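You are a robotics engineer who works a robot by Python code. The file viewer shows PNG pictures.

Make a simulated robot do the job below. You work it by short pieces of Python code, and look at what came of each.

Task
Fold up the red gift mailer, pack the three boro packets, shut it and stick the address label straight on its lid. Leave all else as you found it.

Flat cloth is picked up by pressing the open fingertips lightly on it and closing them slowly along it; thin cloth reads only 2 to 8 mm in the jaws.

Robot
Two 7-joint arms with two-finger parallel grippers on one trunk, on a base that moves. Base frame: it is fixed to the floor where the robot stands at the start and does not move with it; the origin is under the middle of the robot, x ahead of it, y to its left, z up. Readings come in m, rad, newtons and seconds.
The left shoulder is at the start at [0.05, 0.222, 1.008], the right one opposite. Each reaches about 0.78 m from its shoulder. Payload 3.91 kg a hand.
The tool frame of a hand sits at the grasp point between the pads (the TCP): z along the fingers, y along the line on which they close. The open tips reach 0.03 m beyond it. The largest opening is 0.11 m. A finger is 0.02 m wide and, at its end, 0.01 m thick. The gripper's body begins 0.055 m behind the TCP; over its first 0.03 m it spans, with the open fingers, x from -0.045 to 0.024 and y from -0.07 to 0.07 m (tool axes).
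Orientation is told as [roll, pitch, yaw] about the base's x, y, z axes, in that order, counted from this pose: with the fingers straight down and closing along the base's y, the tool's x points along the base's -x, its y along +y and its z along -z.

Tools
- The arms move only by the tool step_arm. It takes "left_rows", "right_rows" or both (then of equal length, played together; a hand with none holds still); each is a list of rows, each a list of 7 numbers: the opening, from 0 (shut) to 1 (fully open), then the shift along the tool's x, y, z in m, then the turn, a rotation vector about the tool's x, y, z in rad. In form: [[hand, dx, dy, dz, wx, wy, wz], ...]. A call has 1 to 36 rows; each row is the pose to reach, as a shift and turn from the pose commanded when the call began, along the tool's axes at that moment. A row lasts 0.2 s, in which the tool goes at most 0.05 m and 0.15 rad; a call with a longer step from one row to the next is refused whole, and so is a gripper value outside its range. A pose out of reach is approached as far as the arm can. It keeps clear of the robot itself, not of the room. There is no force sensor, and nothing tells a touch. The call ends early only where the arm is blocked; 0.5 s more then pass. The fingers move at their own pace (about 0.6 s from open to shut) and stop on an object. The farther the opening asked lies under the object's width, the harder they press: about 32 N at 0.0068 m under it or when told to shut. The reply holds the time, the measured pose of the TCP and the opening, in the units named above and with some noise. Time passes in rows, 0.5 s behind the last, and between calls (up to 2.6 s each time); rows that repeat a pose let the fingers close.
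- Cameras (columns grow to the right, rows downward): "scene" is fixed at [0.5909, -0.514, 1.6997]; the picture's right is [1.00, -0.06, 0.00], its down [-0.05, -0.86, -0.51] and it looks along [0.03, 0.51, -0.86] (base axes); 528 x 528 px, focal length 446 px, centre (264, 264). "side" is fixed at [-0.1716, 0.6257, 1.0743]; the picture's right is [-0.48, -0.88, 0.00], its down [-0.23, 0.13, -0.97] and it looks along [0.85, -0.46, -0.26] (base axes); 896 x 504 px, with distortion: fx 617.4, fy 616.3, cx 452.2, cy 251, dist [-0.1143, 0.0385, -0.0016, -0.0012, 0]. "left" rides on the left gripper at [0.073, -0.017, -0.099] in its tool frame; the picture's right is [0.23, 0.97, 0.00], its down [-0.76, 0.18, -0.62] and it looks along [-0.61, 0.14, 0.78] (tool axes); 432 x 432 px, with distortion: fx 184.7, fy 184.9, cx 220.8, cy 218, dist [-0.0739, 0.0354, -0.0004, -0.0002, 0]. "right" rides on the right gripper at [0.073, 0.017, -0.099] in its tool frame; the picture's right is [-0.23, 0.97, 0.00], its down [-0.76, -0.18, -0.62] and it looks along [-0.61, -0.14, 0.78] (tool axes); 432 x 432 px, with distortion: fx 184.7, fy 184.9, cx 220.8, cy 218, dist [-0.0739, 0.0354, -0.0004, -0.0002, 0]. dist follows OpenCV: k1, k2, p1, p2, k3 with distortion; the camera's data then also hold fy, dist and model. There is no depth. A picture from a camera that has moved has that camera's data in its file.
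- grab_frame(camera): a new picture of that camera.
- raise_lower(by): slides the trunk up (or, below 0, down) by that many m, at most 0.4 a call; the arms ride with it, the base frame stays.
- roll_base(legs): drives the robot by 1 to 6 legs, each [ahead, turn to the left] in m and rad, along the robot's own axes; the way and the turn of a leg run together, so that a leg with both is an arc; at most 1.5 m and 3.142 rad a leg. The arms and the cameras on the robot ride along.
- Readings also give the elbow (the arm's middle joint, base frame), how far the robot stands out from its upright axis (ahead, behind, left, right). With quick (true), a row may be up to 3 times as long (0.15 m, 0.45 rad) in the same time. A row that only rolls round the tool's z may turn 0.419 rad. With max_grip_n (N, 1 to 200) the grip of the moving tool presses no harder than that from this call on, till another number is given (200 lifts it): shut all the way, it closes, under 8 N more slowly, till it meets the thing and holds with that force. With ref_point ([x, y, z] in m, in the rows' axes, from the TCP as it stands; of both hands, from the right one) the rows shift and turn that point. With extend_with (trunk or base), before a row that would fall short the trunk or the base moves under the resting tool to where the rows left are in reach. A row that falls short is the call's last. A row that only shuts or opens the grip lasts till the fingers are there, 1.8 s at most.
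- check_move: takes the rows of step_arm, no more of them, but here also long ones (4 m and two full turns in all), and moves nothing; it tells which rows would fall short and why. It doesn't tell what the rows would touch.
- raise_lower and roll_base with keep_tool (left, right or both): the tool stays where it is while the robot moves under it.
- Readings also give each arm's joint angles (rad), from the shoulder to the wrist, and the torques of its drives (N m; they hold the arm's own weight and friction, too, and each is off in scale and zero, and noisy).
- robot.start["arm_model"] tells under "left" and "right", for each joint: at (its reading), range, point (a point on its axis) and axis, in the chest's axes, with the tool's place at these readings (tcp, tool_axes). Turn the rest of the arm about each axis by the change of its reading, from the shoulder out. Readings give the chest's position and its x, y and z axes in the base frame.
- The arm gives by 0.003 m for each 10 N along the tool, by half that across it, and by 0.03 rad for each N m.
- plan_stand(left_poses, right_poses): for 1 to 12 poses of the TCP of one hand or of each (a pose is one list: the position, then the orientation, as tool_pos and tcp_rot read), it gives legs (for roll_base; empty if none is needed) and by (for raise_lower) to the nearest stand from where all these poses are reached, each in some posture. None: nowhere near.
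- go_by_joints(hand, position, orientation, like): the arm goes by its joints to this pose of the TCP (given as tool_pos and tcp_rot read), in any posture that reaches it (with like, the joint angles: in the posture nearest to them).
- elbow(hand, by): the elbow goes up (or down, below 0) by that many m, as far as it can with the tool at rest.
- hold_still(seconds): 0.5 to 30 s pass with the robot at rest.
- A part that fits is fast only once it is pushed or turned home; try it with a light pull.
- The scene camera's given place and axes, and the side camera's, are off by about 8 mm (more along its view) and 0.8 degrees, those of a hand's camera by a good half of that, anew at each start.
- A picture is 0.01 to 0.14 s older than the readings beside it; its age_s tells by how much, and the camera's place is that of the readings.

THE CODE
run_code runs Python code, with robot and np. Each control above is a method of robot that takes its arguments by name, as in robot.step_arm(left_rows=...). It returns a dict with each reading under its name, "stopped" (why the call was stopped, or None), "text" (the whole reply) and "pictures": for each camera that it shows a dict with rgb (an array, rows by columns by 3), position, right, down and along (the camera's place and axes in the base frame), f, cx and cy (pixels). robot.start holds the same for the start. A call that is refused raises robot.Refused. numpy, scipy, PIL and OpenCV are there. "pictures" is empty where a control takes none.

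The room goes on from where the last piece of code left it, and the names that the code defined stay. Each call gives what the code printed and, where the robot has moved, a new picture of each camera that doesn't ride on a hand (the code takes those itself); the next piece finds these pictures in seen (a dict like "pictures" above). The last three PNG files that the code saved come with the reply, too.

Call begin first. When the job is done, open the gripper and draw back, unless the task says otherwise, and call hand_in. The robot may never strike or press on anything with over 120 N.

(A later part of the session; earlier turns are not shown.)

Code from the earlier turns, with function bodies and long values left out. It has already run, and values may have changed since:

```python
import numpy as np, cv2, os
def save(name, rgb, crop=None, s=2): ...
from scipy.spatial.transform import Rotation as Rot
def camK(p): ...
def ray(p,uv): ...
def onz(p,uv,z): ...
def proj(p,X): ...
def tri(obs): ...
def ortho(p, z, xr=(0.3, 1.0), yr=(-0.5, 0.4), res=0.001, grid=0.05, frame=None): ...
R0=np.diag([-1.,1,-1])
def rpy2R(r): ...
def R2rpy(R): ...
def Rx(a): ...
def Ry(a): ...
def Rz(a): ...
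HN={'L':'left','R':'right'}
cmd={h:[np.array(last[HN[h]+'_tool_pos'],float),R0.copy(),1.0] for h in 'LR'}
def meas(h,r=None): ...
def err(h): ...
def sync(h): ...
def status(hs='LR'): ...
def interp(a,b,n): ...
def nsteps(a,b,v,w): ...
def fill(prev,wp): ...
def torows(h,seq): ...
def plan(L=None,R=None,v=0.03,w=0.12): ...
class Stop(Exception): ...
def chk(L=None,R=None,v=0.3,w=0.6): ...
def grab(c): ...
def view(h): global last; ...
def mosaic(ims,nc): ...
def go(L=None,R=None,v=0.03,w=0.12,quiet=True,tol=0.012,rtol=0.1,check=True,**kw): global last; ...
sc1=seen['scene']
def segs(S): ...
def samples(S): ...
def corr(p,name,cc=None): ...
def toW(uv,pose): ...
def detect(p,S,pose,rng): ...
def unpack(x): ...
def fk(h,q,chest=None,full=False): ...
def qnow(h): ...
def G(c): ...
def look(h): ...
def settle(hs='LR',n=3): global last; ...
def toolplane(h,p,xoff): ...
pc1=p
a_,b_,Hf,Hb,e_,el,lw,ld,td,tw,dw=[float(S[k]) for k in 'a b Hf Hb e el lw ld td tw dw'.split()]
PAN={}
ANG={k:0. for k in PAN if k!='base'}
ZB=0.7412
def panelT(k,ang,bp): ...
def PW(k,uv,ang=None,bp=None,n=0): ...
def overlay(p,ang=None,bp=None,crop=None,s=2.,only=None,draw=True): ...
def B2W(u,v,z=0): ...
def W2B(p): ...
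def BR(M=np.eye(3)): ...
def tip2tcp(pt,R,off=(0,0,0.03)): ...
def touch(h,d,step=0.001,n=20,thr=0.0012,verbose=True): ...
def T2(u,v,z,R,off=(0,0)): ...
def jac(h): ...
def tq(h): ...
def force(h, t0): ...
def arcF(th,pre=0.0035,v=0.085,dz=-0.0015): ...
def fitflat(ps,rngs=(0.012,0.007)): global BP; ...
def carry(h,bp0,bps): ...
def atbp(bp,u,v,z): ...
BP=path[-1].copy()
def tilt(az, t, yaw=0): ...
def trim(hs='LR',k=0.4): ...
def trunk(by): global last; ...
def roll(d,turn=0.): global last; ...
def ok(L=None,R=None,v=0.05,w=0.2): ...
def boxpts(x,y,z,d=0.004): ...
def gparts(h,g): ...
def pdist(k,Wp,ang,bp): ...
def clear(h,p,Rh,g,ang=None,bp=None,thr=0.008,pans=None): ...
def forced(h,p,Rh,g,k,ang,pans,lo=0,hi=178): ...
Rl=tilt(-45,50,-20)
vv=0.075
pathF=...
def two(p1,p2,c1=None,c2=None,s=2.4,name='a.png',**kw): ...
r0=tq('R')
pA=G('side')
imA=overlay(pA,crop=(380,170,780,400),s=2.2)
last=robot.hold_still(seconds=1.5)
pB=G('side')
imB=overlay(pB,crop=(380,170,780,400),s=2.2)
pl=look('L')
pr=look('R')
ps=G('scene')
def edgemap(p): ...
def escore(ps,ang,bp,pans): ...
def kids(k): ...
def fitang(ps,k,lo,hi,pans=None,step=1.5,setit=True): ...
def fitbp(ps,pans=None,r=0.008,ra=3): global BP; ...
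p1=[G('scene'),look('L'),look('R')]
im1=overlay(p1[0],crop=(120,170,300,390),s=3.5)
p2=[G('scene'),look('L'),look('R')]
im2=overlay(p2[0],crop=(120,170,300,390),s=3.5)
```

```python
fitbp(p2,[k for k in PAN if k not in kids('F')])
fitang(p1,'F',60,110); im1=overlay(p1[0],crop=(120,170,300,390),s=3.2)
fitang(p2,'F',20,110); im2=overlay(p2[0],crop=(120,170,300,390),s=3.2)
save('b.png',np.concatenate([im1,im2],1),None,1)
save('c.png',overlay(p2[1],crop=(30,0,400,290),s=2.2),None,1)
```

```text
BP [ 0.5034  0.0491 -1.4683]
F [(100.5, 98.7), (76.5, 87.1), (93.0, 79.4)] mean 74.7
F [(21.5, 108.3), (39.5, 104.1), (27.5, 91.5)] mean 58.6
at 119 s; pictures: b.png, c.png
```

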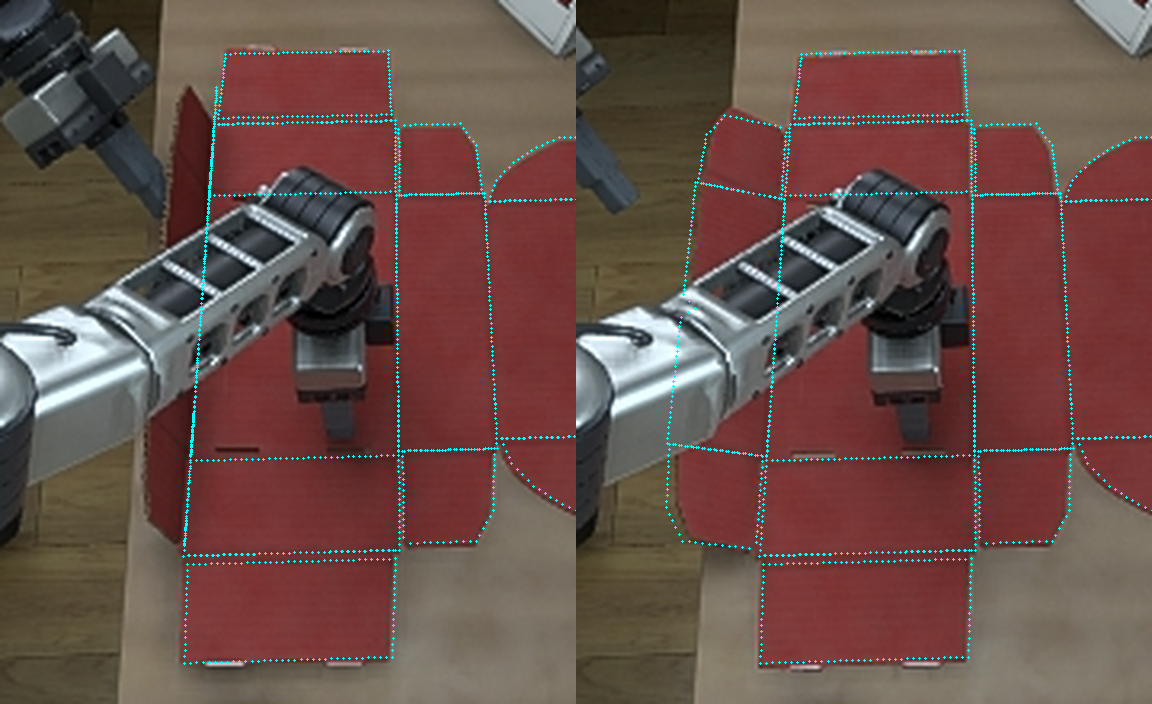

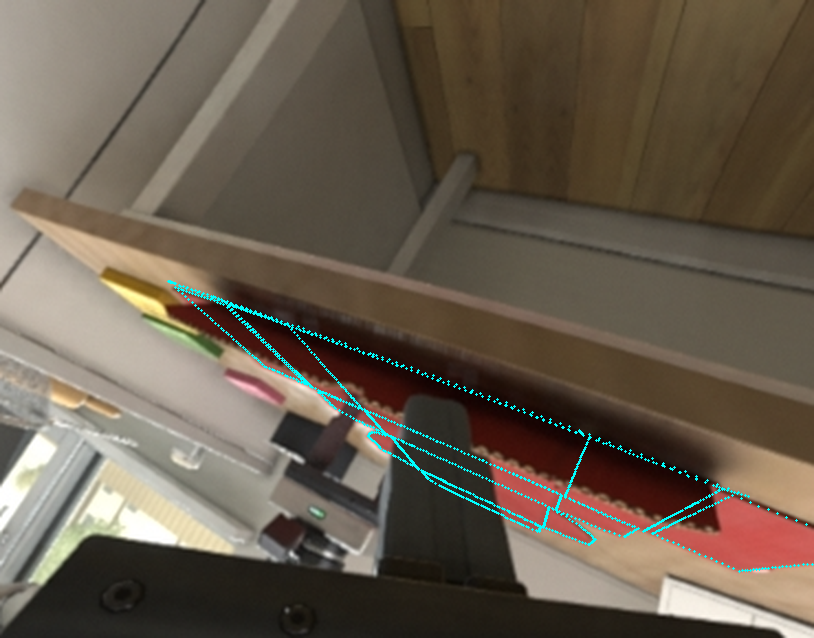

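```python
def escore(ps,ang,bp,pans):
    sc_=0;A=[];D=[]
    for k in pans:
        W=PW(k,PAN[k][3],ang,bp)
        for i in range(len(W)):
            n=max(1,int(np.linalg.norm(W[i]-W[i-1])/0.003)); t=(np.arange(n)+.5)/n
            A.append(W[i-1]+t[:,None]*(W[i]-W[i-1])); D.append(np.tile((W[i]-W[i-1])/np.linalg.norm(W[i]-W[i-1])*0.001,(n,1)))
    A=np.concatenate(A);D=np.concatenate(D)
    for p in ps:
        K,d,R,c=camK(p); C=(A-c)@R.T; m=(C[:,2]>0.02)&(np.abs(C[:,:2]).max(1)<1.35*C[:,2])
        if not m.any(): continue
        uv=proj(p,A[m]); t=proj(p,A[m]+D[m])-uv; ln=np.linalg.norm(t,axis=1); t/=ln[:,None]+1e-9
        gx,gy=edgemap(p); mx=uv[:,0].astype(np.float32)[None]; my=uv[:,1].astype(np.float32)[None]
        GX=cv2.remap(gx,mx,my,cv2.INTER_LINEAR)[0]; GY=cv2.remap(gy,mx,my,cv2.INTER_LINEAR)[0]
        gn=np.linalg.norm(-t[:,1:2]*GX+t[:,0:1]*GY,axis=1); gt=np.linalg.norm(t[:,0:1]*GX+t[:,1:2]*GY,axis=1)
        val=np.sqrt(np.clip(gn-gt,0,0.2))
        # points that fall on one another count once
        from scipy.spatial import cKDTree
        cnt=np.array([len(x) for x in cKDTree(uv).query_ball_point(uv,3.0)])
        sc_+=(val/np.maximum(cnt,1)).sum()
    return sc_
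fitang(p1,'F',60,110); fitang(p2,'F',20,110)
def arc_push(h,Rh,k,angs,r,v,g=0,ang=None):
    # tip places at which the hand just touches the outer face of panel k, r from its crease
    par,pt,dr,_=PAN[k]; out=[]
    f=np.concatenate([gparts(h,g)['f+'],gparts(h,g)['f-']]); f=f[f[:,2]>0.01]@Rh.T
    for t in angs:
        A=dict(ang or ANG);A[k]=t; T=panelT(k,A,BP); n=T[:3,2]
        uv=np.array(pt)+np.array(dr)*r+np.abs(np.array(dr)[::-1])*v
        c=PW(k,[uv],A,n=-0.00125)[0]; d=f@n; sel=f[d>d.max()-0.0015].mean(0); sel=sel+n*(d.max()-sel@n)
        out.append((c-sel,Rh,g))
    return out
go(R=[(cmd['R'][0]+[0,0,-0.003],)])
wp=arc_push('L',Rl,'F',[30,45,60,75,90,100,110,120,128],0.056,0.03)
for w_,t in zip(wp,[30,45,60,75,90,100,110,120,128]): print(t,W2B(w_[0]),clear('L',*w_,dict(ANG,F=t),thr=0.004))
print(ok(L=[(T2(-0.18,0.05,0.03,Rl),),(T2(-0.15,0.03,0.01,Rl),)]+wp))
```

```text
F [(76.5, 45.6), (87.0, 43.8), (100.5, 39.1)] mean 39.8
F [(39.5, 51.7), (27.5, 43.6), (20.0, 35.1)] mean 25.2
30 [-0.1391  0.039   0.0261] ['f+/table 0.6', 'f+/F -1.2', 'f-/F -1.2', 'body/eFl 3.6']
45 [-0.136   0.0382  0.0434] ['f+/F -1.2', 'f-/F -0.9']
60 [-0.1322  0.038   0.0605] ['f+/F 0.0', 'f-/F 2.0']
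75 [-0.1202  0.039   0.0681] ['f+/F 0.0', 'f-/F 3.2']
90 [-0.1061  0.0382  0.0714] ['f+/F 0.0']
100 [-0.0963  0.0382  0.0709] ['f+/F 0.0']
110 [-0.0867  0.0386  0.0691] ['f+/F 0.0']
120 [-0.0772  0.0383  0.0659] ['f+/F -0.0']
128 [-0.0689  0.0381  0.0636] ['f+/F 0.0']
(True, 'every row is in reach')
at 119 s; pictures: scene, side
```

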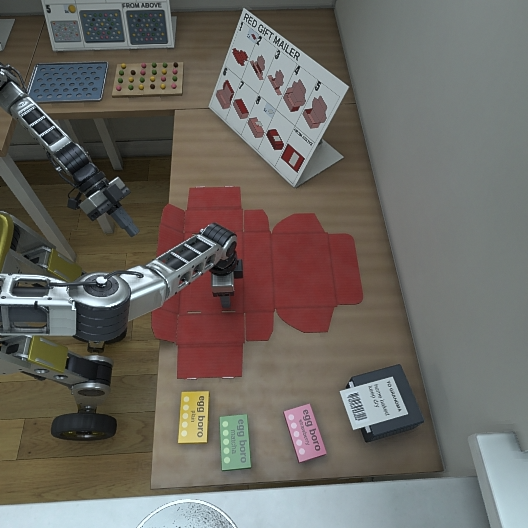

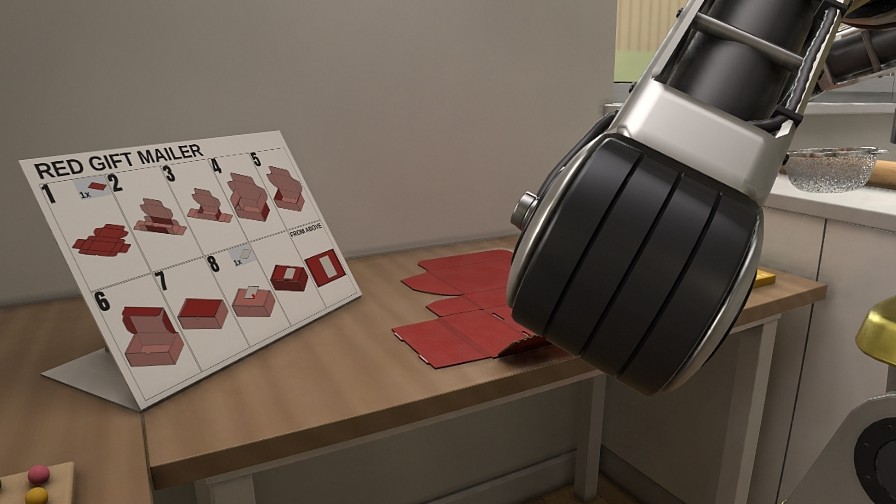

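```python
go(L=[(T2(-0.18,0.05,0.03,Rl),),(T2(-0.15,0.03,0.01,Rl),)],v=0.02)
go(L=wp,v=0.01,quiet=False)
p1=[G('scene'),look('L'),look('R')]; fitang(p1,'F',100,150); im1=overlay(p1[0],crop=(120,170,300,390),s=3.2)
go(L=wp[-2:-7:-1]+[(T2(-0.17,0.06,0.08,Rl),)],v=0.015)
p2=[G('scene'),look('L'),look('R')]; fitbp(p2,[k for k in PAN if k not in kids('F')]); fitang(p2,'F',60,120); im2=overlay(p2[0],crop=(120,170,300,390),s=3.2)
save('b.png',np.concatenate([im1,im2],1),None,1)
save('c.png',overlay(p2[1],crop=(30,0,400,290),s=2.2),None,1)
```

```text
L p [0.4337 0.0901 0.806 ] rpy [-26.6 -43.7  -8.6] w 0.0001 err mm [-1.8  1.1  1.2] rot [ 0.003  0.005 -0.   ] q [ 0.08  0.62 -0.68  1.96 -2.61  0.74 -2.72]
F [(124.0, 77.3), (148.0, 42.7), (101.5, 36.8)] mean 46.5
BP [ 0.5059  0.0451 -2.9058]
F [(79.5, 59.3), (120.0, 44.0), (103.5, 41.7)] mean 43.9
at 128 s; pictures: scene, side, b.png, c.png
```

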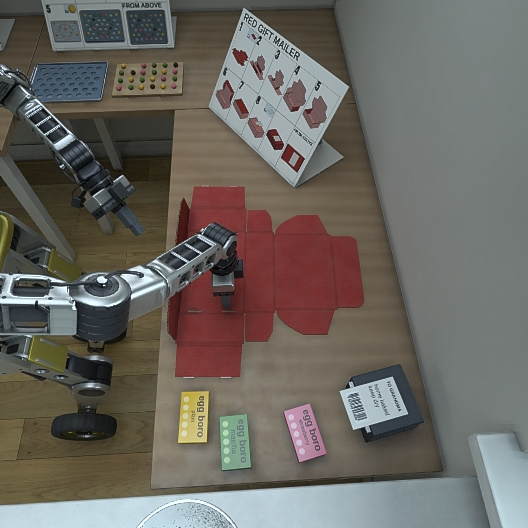

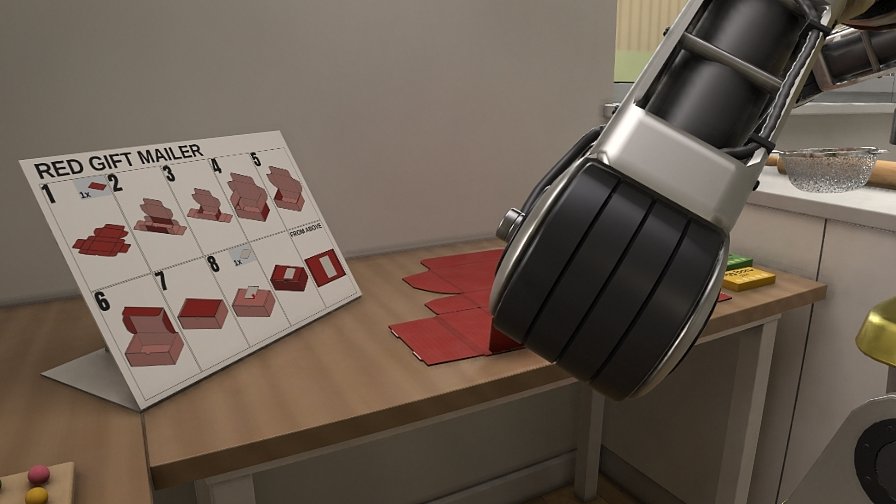

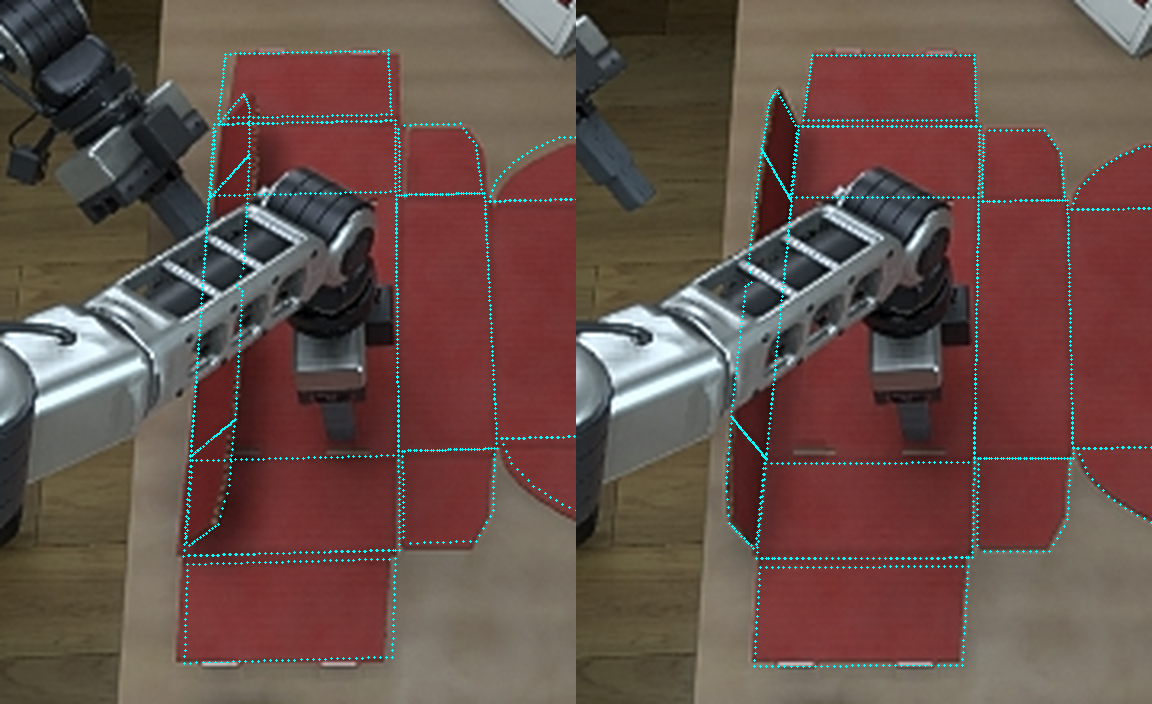

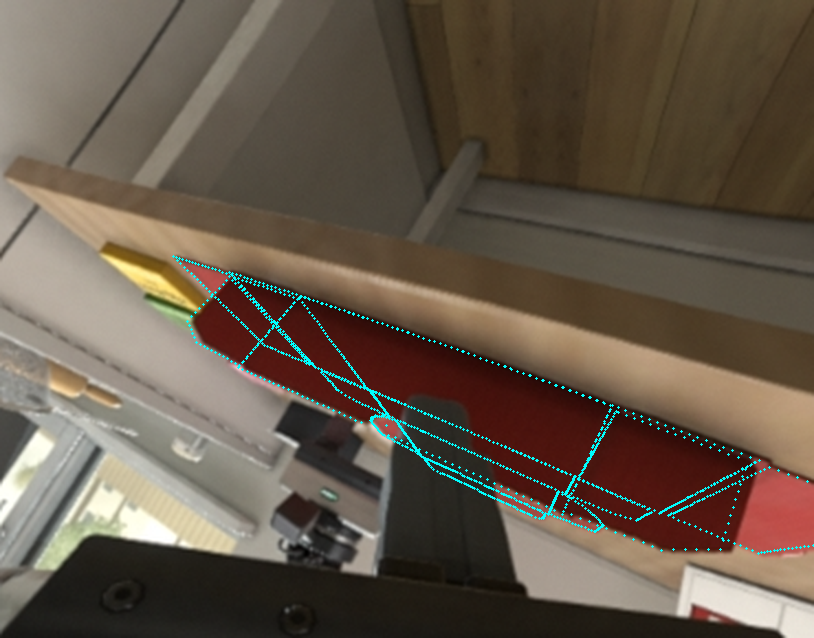

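```python
go(R=[(cmd['R'][0]+[0,0,0.10],),([0.48,-0.17,0.92],)])
go(L=[([0.36,0.16,0.90],Rl)])
go(L=[([0.40,0.14,0.92],BR()),([0.42,0.10,0.90],BR(Rz(90)),0.45)],quiet=False)
print(last['left_elbow'],last['right_elbow'])
ps=[G('scene'),look('L'),look('R'),G('side')]
fitbp(ps,[k for k in PAN if k not in kids('F')]); fitang(ps,'F',60,110); fitang(ps,'eFl',-20,30); fitang(ps,'eFr',-20,30)
two(ps[1],ps[3],(30,0,400,290),(380,170,780,400),s=2.2)
```

```text
L p [0.4216 0.1021 0.9003] rpy [ 0.2 -0.1 87.3] w 0.05 err mm [1.6 2.1 0.3] rot [0.001 0.004 0.004] q [ 1.    0.55 -1.21  1.9  -2.02  1.76 -0.4 ]
[0.308, 0.3612, 1.0476] [0.325, -0.3965, 1.1944]
BP [ 0.5064  0.0461 -3.2183]
F [(81.0, 107.6), (88.5, 67.2), (94.5, 61.9)] mean 59.5
eFl [(-2.0, 18.1), (19.0, 8.5)] mean 9.8
eFr [(1.0, 18.2), (28.0, 3.3), (22.0, 3.3)] mean 7.0
at 136 s; pictures: scene, side, a.png
```

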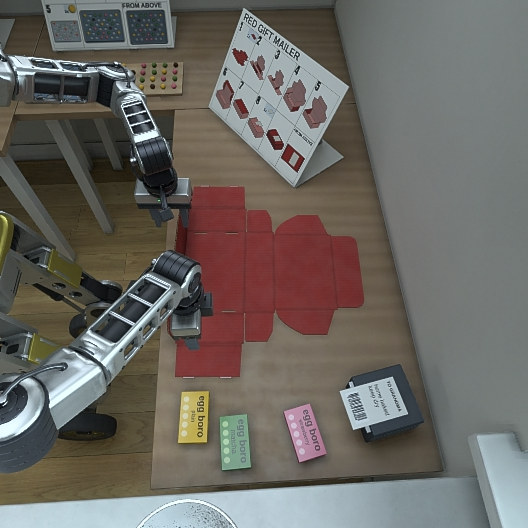

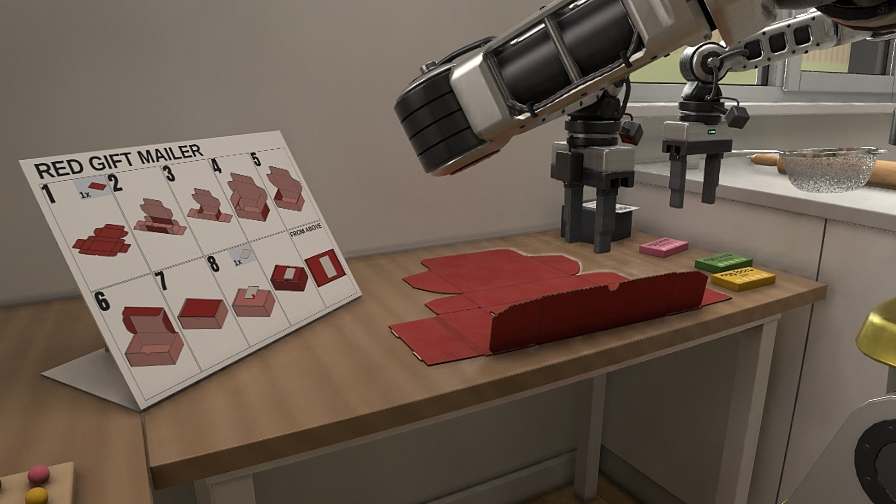

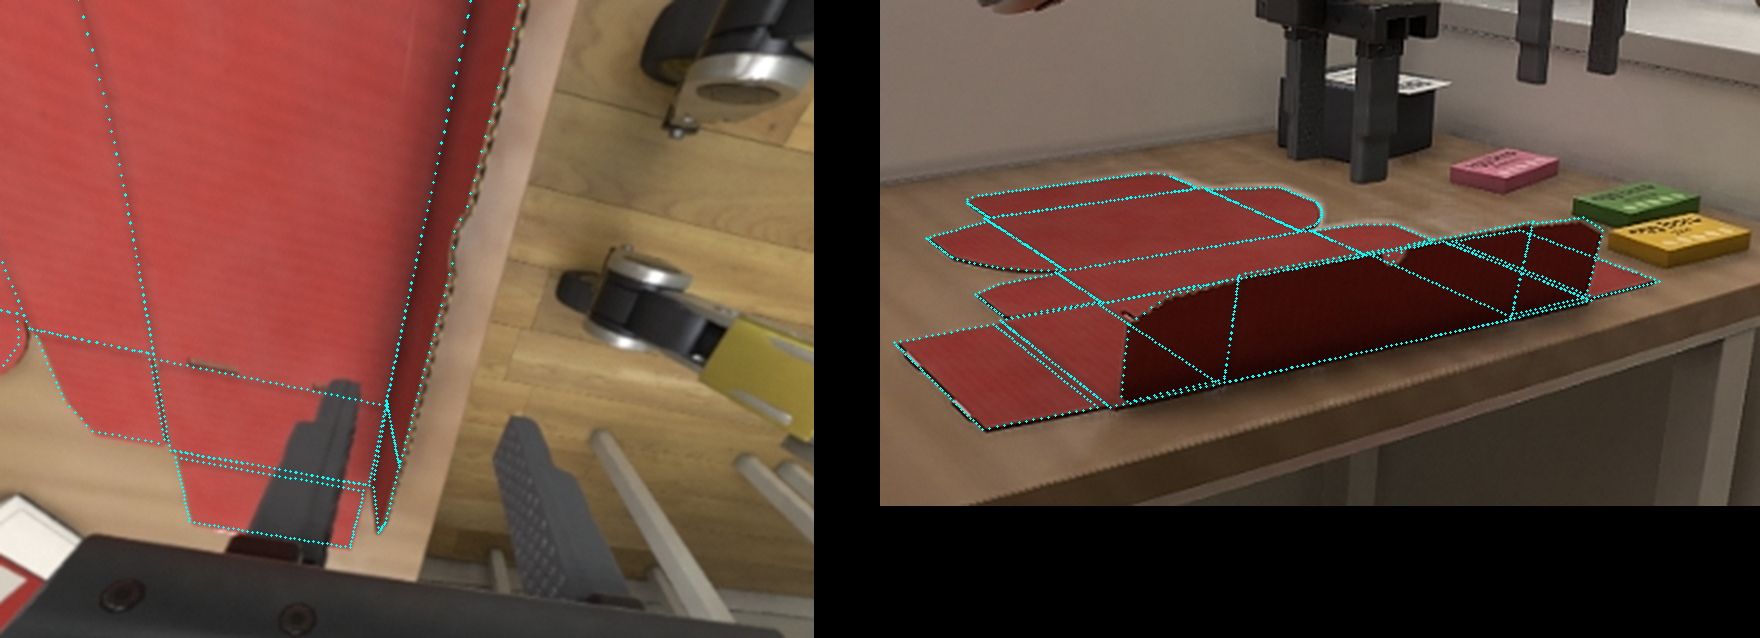

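```python
OBS={'disp':((0.755,0.93),(-0.39,-0.235),(0.74,0.818)),'pkts':((0.42,0.73),(-0.415,-0.25),(0.74,0.762)),'counter':((-1,1.5),(-1,-0.435),(0,0.90)),'bowl':((0.33,0.6),(-0.7,-0.44),(0.9,0.99)),'wall':((0.95,2),(-2,2),(0,3))}
def obsd(Wp,thr=0.015,rad=0):
    o=[]
    for n,bx in OBS.items():
        lo=np.array([b[0] for b in bx]);hi=np.array([b[1] for b in bx])
        d=np.linalg.norm(np.maximum(np.maximum(lo-Wp,Wp-hi),0),axis=1).min()-rad
        if d<thr: o.append('%s %.0f'%(n,d*1000))
    A,Bq,Cq=np.array([0.729,0.30,0.74]),np.array([0.487,0.642,0.74]),np.array([0.852,0.382,1.002])
    e1=Bq-A;e2=Cq-A; s=np.clip((Wp-A)@e1/(e1@e1),0,1);t=np.clip((Wp-A)@e2/(e2@e2),0,1)
    d=np.linalg.norm(Wp-A-s[:,None]*e1-t[:,None]*e2,axis=1).min()-rad
    if d<thr: o.append('card %.0f'%(d*1000))
    return o
def envc(h,p,Rh,g,thr=0.015):
    return ['%s/%s'%(n,x) for n,pts in gparts(h,g).items() for x in obsd(pts@Rh.T+p,thr)]
def armc(h):
    _,_,pts,_=fk(h,qnow(h),full=True); Wp=np.r_[np.linspace(pts[1],pts[3],10),np.linspace(pts[3],pts[5],10)]
    return 'elbow',pts[3].round(3),obsd(Wp,0.04,0.065)
go(L=[([0.36,0.12,0.99],)],R=[([0.42,-0.2,1.0],)])
trunk(-0.11); roll(0.09)
print(armc('L'),armc('R'),last['chest position'])
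```

```text
L p [0.3608 0.119  0.8813] rpy [-0.1 -0.1 87.4] w 0.05 err mm [ 0.8 -1.   1.3] rot [ 0.001 -0.002  0.006] q [ 1.33  0.7  -1.32  2.21 -1.67  1.76 -0.14]
R p [ 0.4201 -0.2009  0.8898] rpy [ 0.  -0.1  0.4] w 0.0662 err mm [ 0.1 -0.9 -0.2] rot [ 0.001 -0.002 -0.   ] q [ 1.86  0.91 -1.89  2.04 -1.46  1.41 -2.05]
chest [0.0313, -0.0001, 1.0755] None
None [0.1181, 0.0008, 0.004]
L p [0.4511 0.1201 0.8804] rpy [ 0.  -0.1 87.5] w 0.05 err mm [0. 0. 0.] rot [-0. -0.  0.] q [ 1.32  0.7  -1.32  2.21 -1.67  1.76 -0.14]
R p [ 0.5114 -0.1992  0.8897] rpy [-0.1 -0.1  0.5] w 0.0662 err mm [ 0.  0. -0.] rot [ 0.  0. -0.] q [ 1.85  0.91 -1.89  2.04 -1.46  1.41 -2.05]
('elbow', array([0.403, 0.402, 1.02 ]), []) ('elbow', array([ 0.364, -0.442,  1.123]), []) [0.1207, 0.0019, 1.0733]
at 142 s; pictures: scene, side
```

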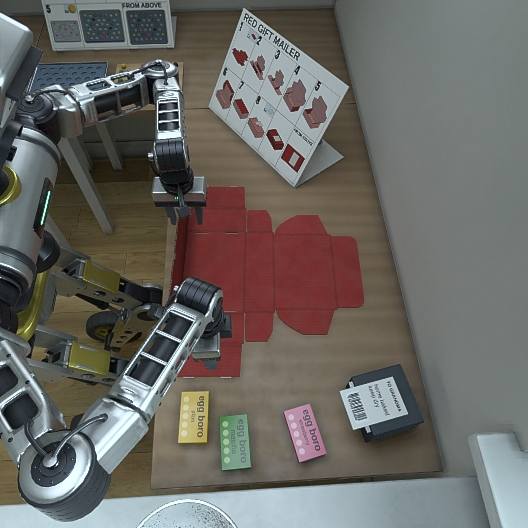

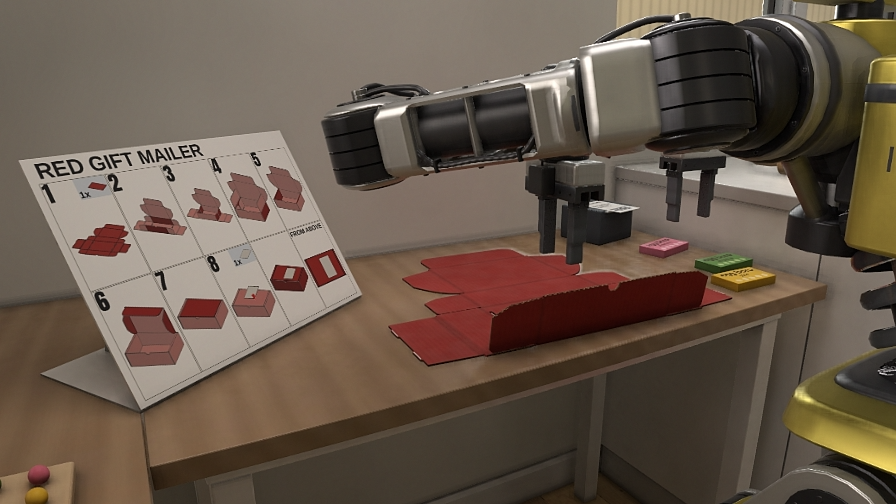

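```python
def pinch(k,uv,az,side,ang=None,bp=None,g=0,n=0):
    ang=ang or ANG; T=panelT(k,ang,BP if bp is None else bp)
    z=T[:3,:3]@np.array([np.cos(np.radians(az)),np.sin(np.radians(az)),0]); y=side*T[:3,2]
    return (PW(k,[uv],ang,bp,n)[0],np.c_[np.cross(y,z),y,z],g)
bpT=np.array([0.485,0.075,0.])
states=[(14,8,20),(30,0,20),(50,0,15),(70,0,10),(90,0,10),(110,-10,10),(125,-20,10),(140,-30,10)]
wps=[]
for Bv,lv,dv in states:
    A=dict(ANG,B=Bv,lid=lv,dr=dv); w_=pinch('dr',(0.235,-0.145),78,-1,A,bpT); wps.append(w_)
    print(Bv,w_[0],clear('R',*w_,A,bpT,pans=[k for k in PAN if k!='dr']),envc('R',*w_))
pre=[([0.58,-0.2,0.92],Rz(-90)@R0),([0.62,-0.18,0.90],Rz(-170)@R0),([0.68,-0.14,0.86],wps[0][1])]
print(ok(R=pre+wps,v=0.1,w=0.3))
```

```text
14 [ 0.7068 -0.0677  0.8028] ['f+/lid 5.1', 'f-/lid 5.1', 'body/table -4.9'] []
30 [ 0.6923 -0.0677  0.8315] ['f+/lid 5.1', 'f-/lid 5.1'] []
50 [ 0.656  -0.0687  0.8688] ['f+/lid 5.1', 'f-/lid 5.1'] []
70 [ 0.6097 -0.0694  0.8922] ['f+/lid 5.1', 'f-/lid 5.1'] []
90 [ 0.5551 -0.0694  0.8995] ['f+/lid 5.1', 'f-/lid 5.1'] []
110 [ 0.5154 -0.0694  0.8927] ['f+/lid 5.1', 'f-/lid 5.1'] []
125 [ 0.4914 -0.0694  0.8817] ['f+/lid 5.1', 'f-/lid 5.1'] ['wrist/pkts 15']
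140 [ 0.4704 -0.0694  0.8661] ['f+/lid 5.1', 'f-/lid 5.1'] ['wrist/pkts 0']
(True, 'every row is in reach')
at 142 s; pictures: scene, side
```

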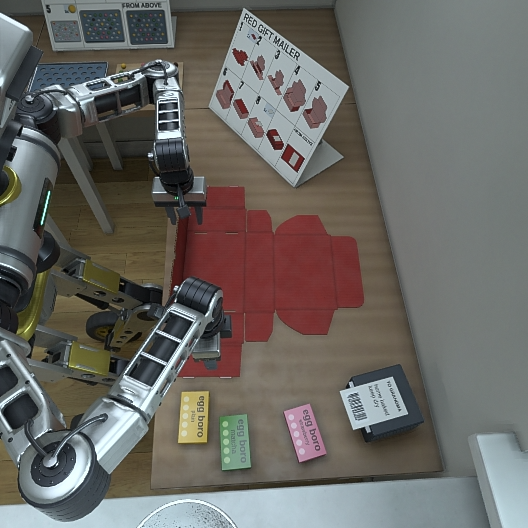

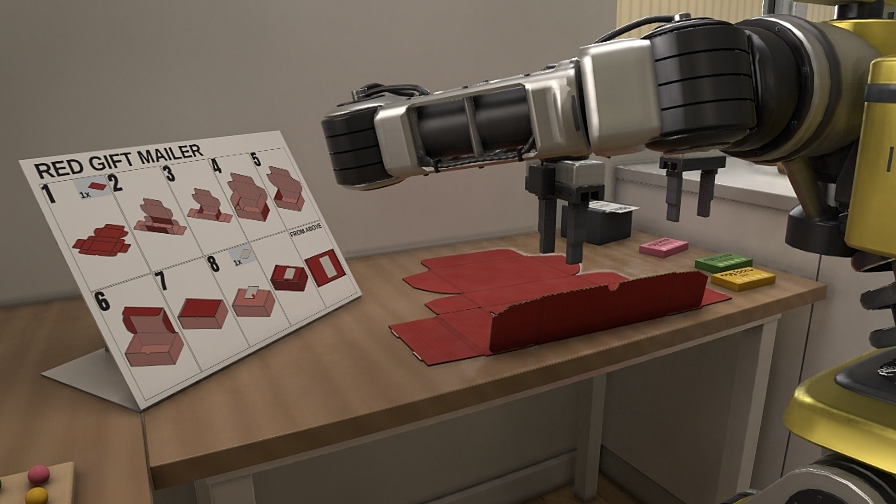

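```python
A=dict(ANG,F=84)
wF=pinch('F',(-a_-0.05,0.0),0,1,A,g=0.3); print(np.degrees(R2rpy(wF[1])))
if wF[1][1,0]>0: wF=pinch('F',(-a_-0.05,0.0),0,-1,A,g=0.3); print(np.degrees(R2rpy(wF[1])))
go(R=[([0.55,-0.22,0.95],Rz(-60)@R0,1.0)])
go(L=[(wF[0]-wF[1][:,2]*0.07,wF[1],0.3)],quiet=False); trim('L')
go(L=[wF],v=0.015,quiet=False)
go(L=[(None,None,0.0),(None,None,0.0)],quiet=False)
grip0=[c.copy() if hasattr(c,'copy') else c for c in cmd['L']]; crease0=B2W(-a_,0,0); yaw0=BP[2]
def holdF(xy,h,yaw,lean):
    # front crease middle at xy, h above the table; the wall leans outward by lean more than when gripped
    D=Rz(yaw)@Ry(-lean)@Rz(-yaw0)
    return (np.array([xy[0],xy[1],ZB+h])+D@(grip0[0]-crease0),D@grip0[1])
go(L=[holdF((0.425,0.06),0.02,-2,0),holdF((0.42,0.075),0.06,0,3),holdF((0.425,0.075),0.14,0,8)],v=0.012,quiet=False)
print(armc('L'))
save('a.png',overlay(G('side'),crop=(360,100,780,400),s=2.5,draw=False),None,1)
```

```text
[  6.       0.     -93.2183]
[-6.      0.     86.7817]
L p [0.4182 0.0514 0.8622] rpy [-6.1  0.  87. ] w 0.0329 err mm [0.9 0.3 1.7] rot [-0.    -0.001  0.004] q [ 1.36  0.46 -1.47  2.26 -1.82  1.71  0.15]
L p [0.4224 0.0504 0.7904] rpy [-5.9  0.1 87. ] w 0.0329 err mm [-2.2 -0.3 -0.5] rot [-0.002  0.002  0.004] q [ 1.23  0.47 -1.61  2.2  -2.04  1.6   0.1 ]
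L p [0.4224 0.0504 0.7904] rpy [-5.9  0.1 87. ] w 0.0025 err mm [-2.2 -0.3 -0.5] rot [-0.002  0.002  0.004] q [ 1.23  0.47 -1.61  2.2  -2.04  1.6   0.1 ]
L p [0.4113 0.0758 0.9323] rpy [-13.9  -0.3  90.1] w 0.0025 err mm [-1.6  0.8  2.6] rot [0.005 0.001 0.001] q [ 1.65  0.52 -1.44  2.41 -1.64  1.71  0.3 ]
('elbow', array([0.438, 0.353, 1.096]), [])
at 152 s; pictures: scene, side, a.png
```

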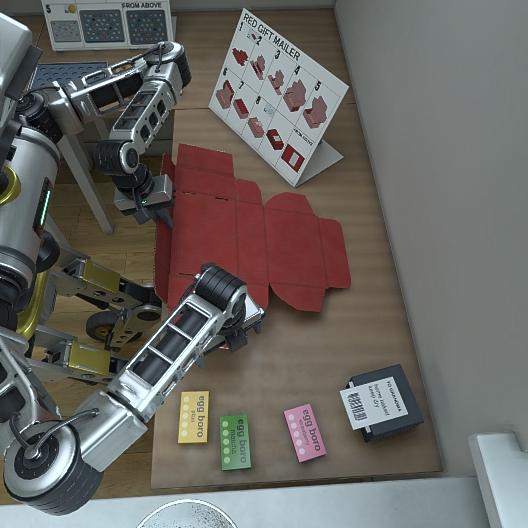

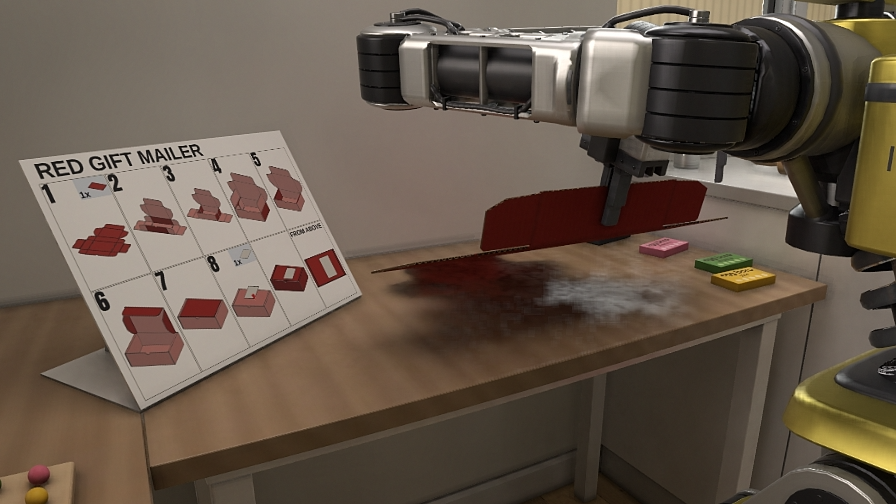

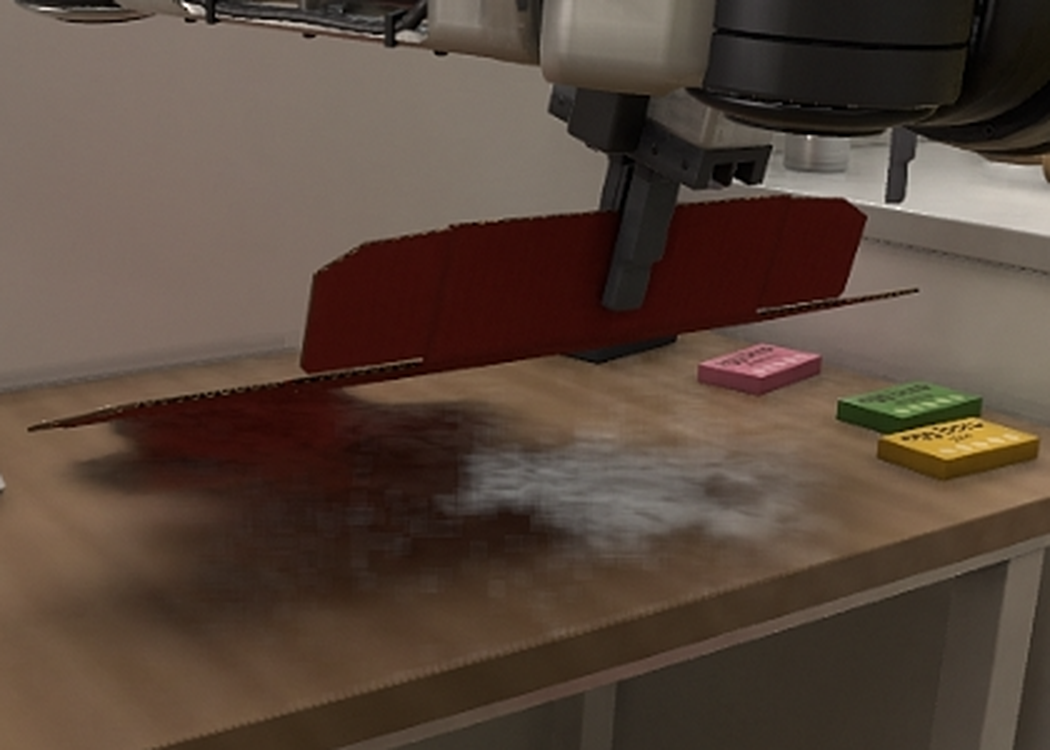

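```python
def panelT(k,ang,bp):
    if k=='base':
        T=np.eye(4);T[:3,:3]=Rz(bp[2]);T[:3,3]=[bp[0],bp[1],ZB]
        if ang.get('h',0) or ang.get('pitch',0):
            U=np.eye(4);U[:3,:3]=Ry(ang.get('pitch',0));c=np.array([-a_,0,0]);U[:3,3]=c-U[:3,:3]@c+[0,0,ang.get('h',0)];T=T@U
        return T
    par,pt,dr,_=PAN[k]
    ax=np.cross([dr[0],dr[1],0],[0,0,1]); Rr=Rot.from_rotvec(ax*np.radians(ang[k])).as_matrix()
    pt=np.array([pt[0],pt[1],0]);T=np.eye(4);T[:3,:3]=Rr;T[:3,3]=pt-Rr@pt
    return panelT(par,ang,bp)@T
BP=np.array([0.4235+a_,0.076,0.1]); ANG.update(h=0.142,pitch=19,F=57,eFl=0,eFr=0)
def frameZY(z,y):
    z=np.array(z,float);z/=np.linalg.norm(z);y=np.array(y,float);y-=z*(y@z);y/=np.linalg.norm(y);return np.c_[np.cross(y,z),y,z]
def dirv(az,el): return np.array([np.cos(np.radians(az))*np.cos(np.radians(el)),np.sin(np.radians(az))*np.cos(np.radians(el)),-np.sin(np.radians(el))])
Rs=frameZY(dirv(75,28),[0,0,-1])
go(R=[([0.58,-0.2,0.93],Rz(-110)@R0),([0.62,-0.18,0.90],Rz(-170)@R0)],w=0.14); print(armc('R'))
go(R=[([0.67,-0.15,0.87],Rs)],quiet=False); print(armc('R')); trim('R')
ps=[G('scene'),look('R'),G('side')]
fitang(ps,'pitch',10,30,pans=['base','Sl','Il','Sr','Ir'],step=1)
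ANG['F']=76-ANG['pitch']
fitang(ps,'B',-15,15,pans=['B','eBl','eBr'],step=1); fitang(ps,'lid',-15,15,pans=['lid','dl','dr'],step=1); fitang(ps,'T',-15,25,step=1)
print(PW('dr',[(0.215,-dw),(0.27,-dw)]),PW('T',[(td,0)]))
two(ps[0],ps[1],(130,130,400,390),(30,0,400,290),s=2.4)
```

```text
('elbow', array([ 0.416, -0.378,  1.148]), [])
R p [ 0.6694 -0.1501  0.8687] rpy [-61.9   0.  164.7] w 0.1103 err mm [-0.6 -0.1 -1.3] rot [-0.001  0.    -0.005] q [ 1.31  0.87 -1.56  1.38 -0.62  0.78  0.2 ]
('elbow', array([ 0.373, -0.436,  1.021]), ['bowl -35'])
pitch [(22.0, 71.0)] mean 50.2
B [(10.0, 44.9), (-1.0, 27.4), (-15.0, 23.9)] mean 30.5
lid [(-9.0, 51.8)] mean 31.0
T [(10.0, 34.1), (-15.0, 9.5)] mean 17.6
[[ 0.6984 -0.0946  0.7872]
 [ 0.7497 -0.0945  0.7675]] [[0.8425 0.0766 0.7441]]
at 158 s; pictures: scene, side, a.png
```

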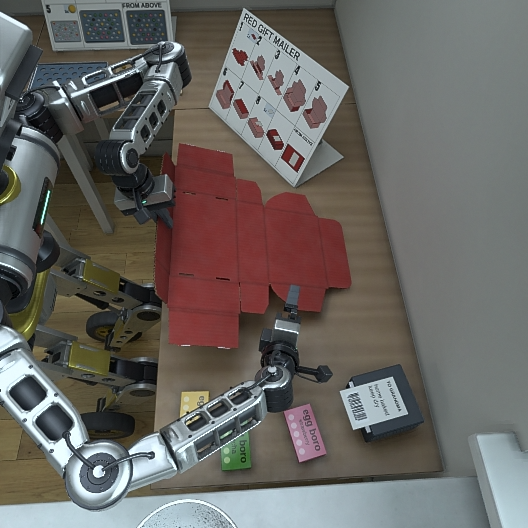

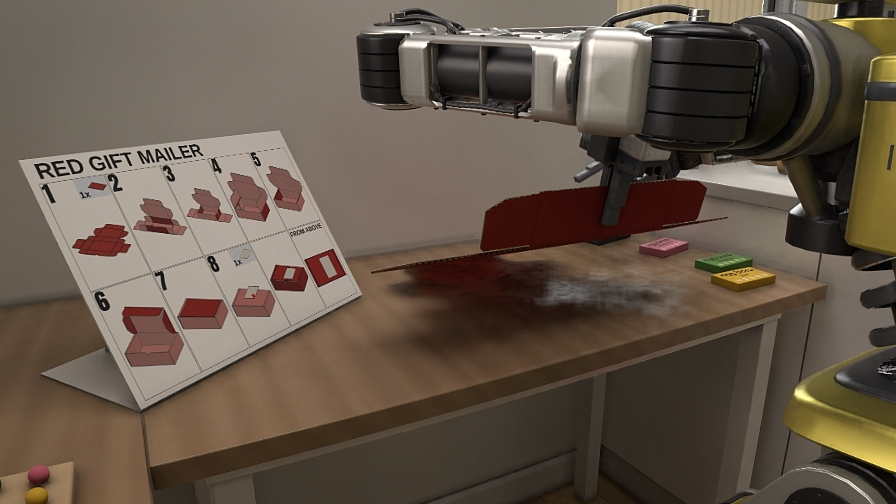

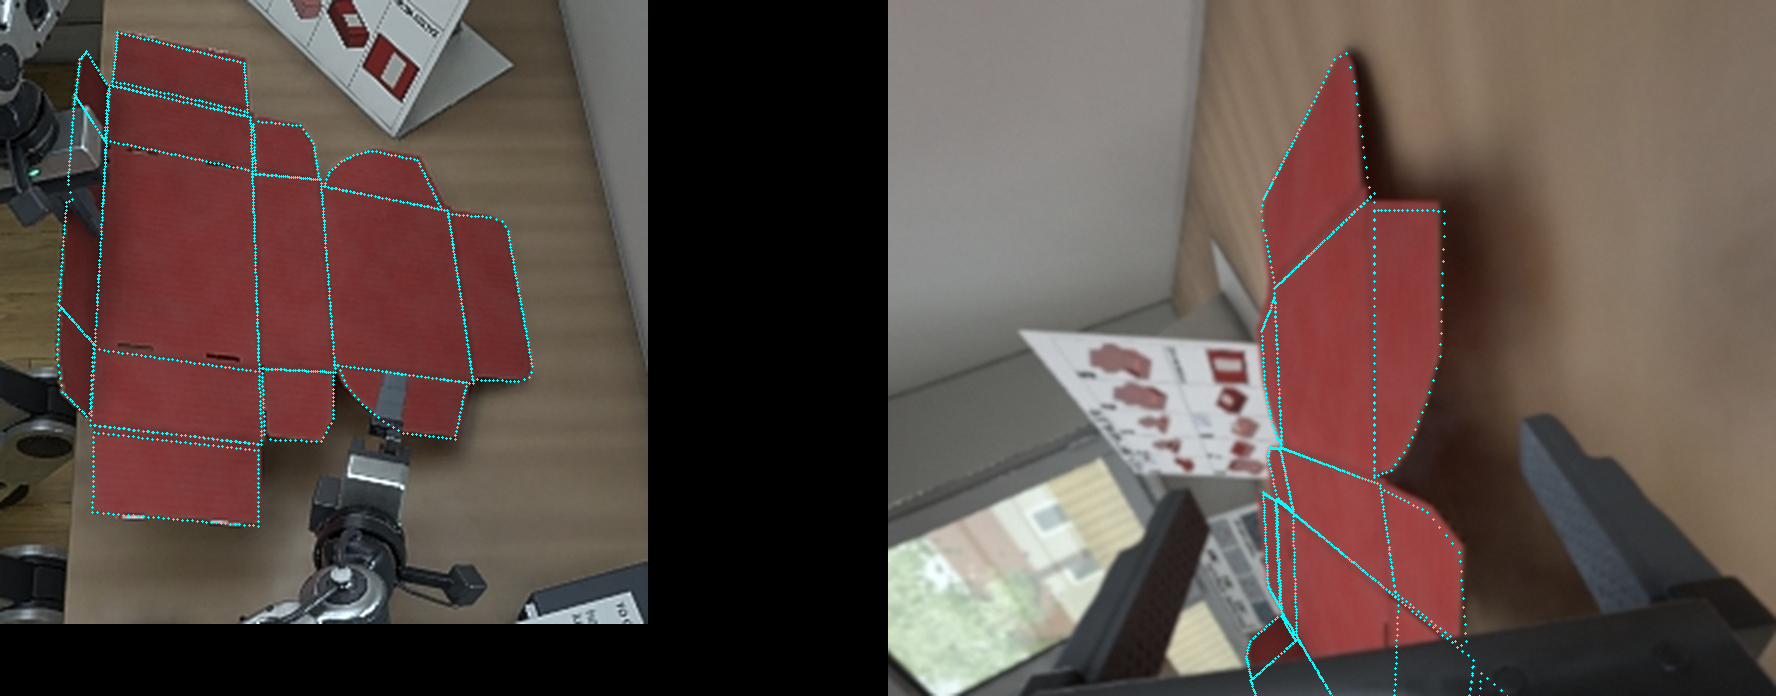

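```python
c1=corr(pc1,'right'); sd_=corr(seen['side'],'side'); s0=corr(sc1,'scene')
for z in (0.88,0.9,0.95,0.98,1.0):
    print(z,'rim near pt',onz(s0,[(188,499),(140,527),(237,527)],z).round(3).tolist(),'counter edge',onz(s0,[(300,487)],z).round(3), onz(sd_,[(700,196)],z).round(3), onz(c1,[(150,194)],z).round(3))
print(tri([(c1,(252,232)),(sd_,(828,154))]), tri([(c1,(250,205)),(sd_,(828,190))]))
save('a.png',mosaic([overlay(s0,crop=(100,450,300,528),s=4,draw=False),overlay(corr(seen['scene'],'scene'),crop=(100,450,300,528),s=4,draw=False),overlay(c1,crop=(150,170,350,260),s=4,draw=False)],2),None,1)
```

```text
0.88 rim near pt [[0.475, -0.465, 0.88], [0.4, -0.501, 0.88], [0.554, -0.51, 0.88]] counter edge [[ 0.66  -0.458  0.88 ]] [[ 0.557 -0.282  0.88 ]] [[ 0.237 -0.423  0.88 ]]
0.9 rim near pt [[0.478, -0.467, 0.9], [0.405, -0.501, 0.9], [0.555, -0.51, 0.9]] counter edge [[ 0.659 -0.46   0.9  ]] [[ 0.481 -0.186  0.9  ]] [[ 0.244 -0.382  0.9  ]]
0.95 rim near pt [[0.485, -0.47, 0.95], [0.416, -0.502, 0.95], [0.557, -0.51, 0.95]] counter edge [[ 0.655 -0.463  0.95 ]] [[0.29  0.052 0.95 ]] [[ 0.263 -0.278  0.95 ]]
0.98 rim near pt [[0.489, -0.471, 0.98], [0.423, -0.502, 0.98], [0.559, -0.51, 0.98]] counter edge [[ 0.652 -0.465  0.98 ]] [[0.176 0.196 0.98 ]] [[ 0.275 -0.215  0.98 ]]
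1.0 rim near pt [[0.492, -0.472, 1.0], [0.428, -0.503, 1.0], [0.56, -0.51, 1.0]] counter edge [[ 0.65  -0.466  1.   ]] [[0.1   0.291 1.   ]] [[ 0.282 -0.174  1.   ]]
(array([ 0.4755, -0.5422,  0.9523]), [0.0012, 0.0012]) (array([ 0.4808, -0.5531,  0.8774]), [0.0085, 0.0085])
at 158 s; pictures: a.png
```

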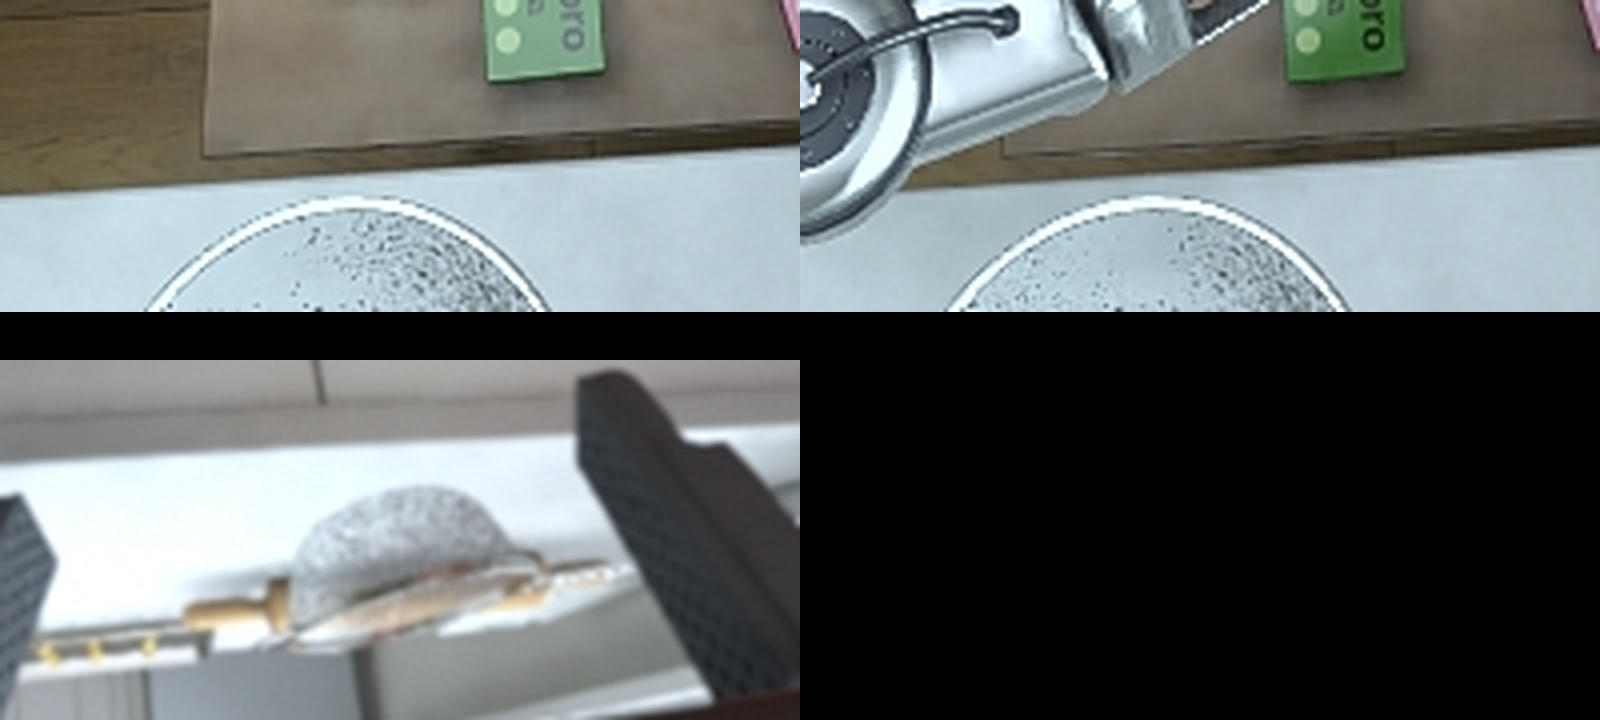

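```python
OBS['counter']=((-1,1.5),(-1,-0.455),(0,0.885)); OBS['bowl']=((0.40,0.57),(-0.7,-0.47),(0.88,0.955))
def elbow(h,by):
    global last
    last=robot.elbow(hand=HN[h],by=by); print(last['stopped'],armc(h))
elbow('R',0.06)
w1=(np.array([0.695,-0.125,0.8165]),Rs,1.0); w2=(np.array([0.715,-0.058,0.8165]),Rs,1.0)
for w_ in (w1,w2): print(clear('R',*w_),envc('R',*w_))
go(R=[(w1[0]+[0,0,0.025],)],quiet=False); print(armc('R')); trim('R')
go(R=[w1],v=0.015,quiet=False); print(armc('R'))
save('a.png',overlay(look('R'),crop=(30,0,400,290),s=2.2),None,1)
```

```text
None ('elbow', array([ 0.391, -0.425,  1.082]), [])
['f+/table 5.0'] ['cam/disp 1']
['f+/table 5.0', 'f+/dr 5.2'] []
R p [ 0.6941 -0.1246  0.8406] rpy [-61.9  -0.1 165.2] w 0.1103 err mm [-0.9  0.4 -0.9] rot [-0.001  0.002  0.005] q [ 1.48  0.67 -2.    1.18 -0.1   0.72 -0.16]
('elbow', array([ 0.416, -0.392,  1.058]), [])
R p [ 0.6941 -0.1243  0.8159] rpy [-61.9  -0.2 165.1] w 0.1103 err mm [-0.9  0.7 -0.6] rot [-0.001  0.004  0.001] q [ 1.41  0.64 -1.97  1.12 -0.09  0.73 -0.22]
('elbow', array([ 0.418, -0.386,  1.04 ]), [])
at 161 s; pictures: scene, side, a.png
```

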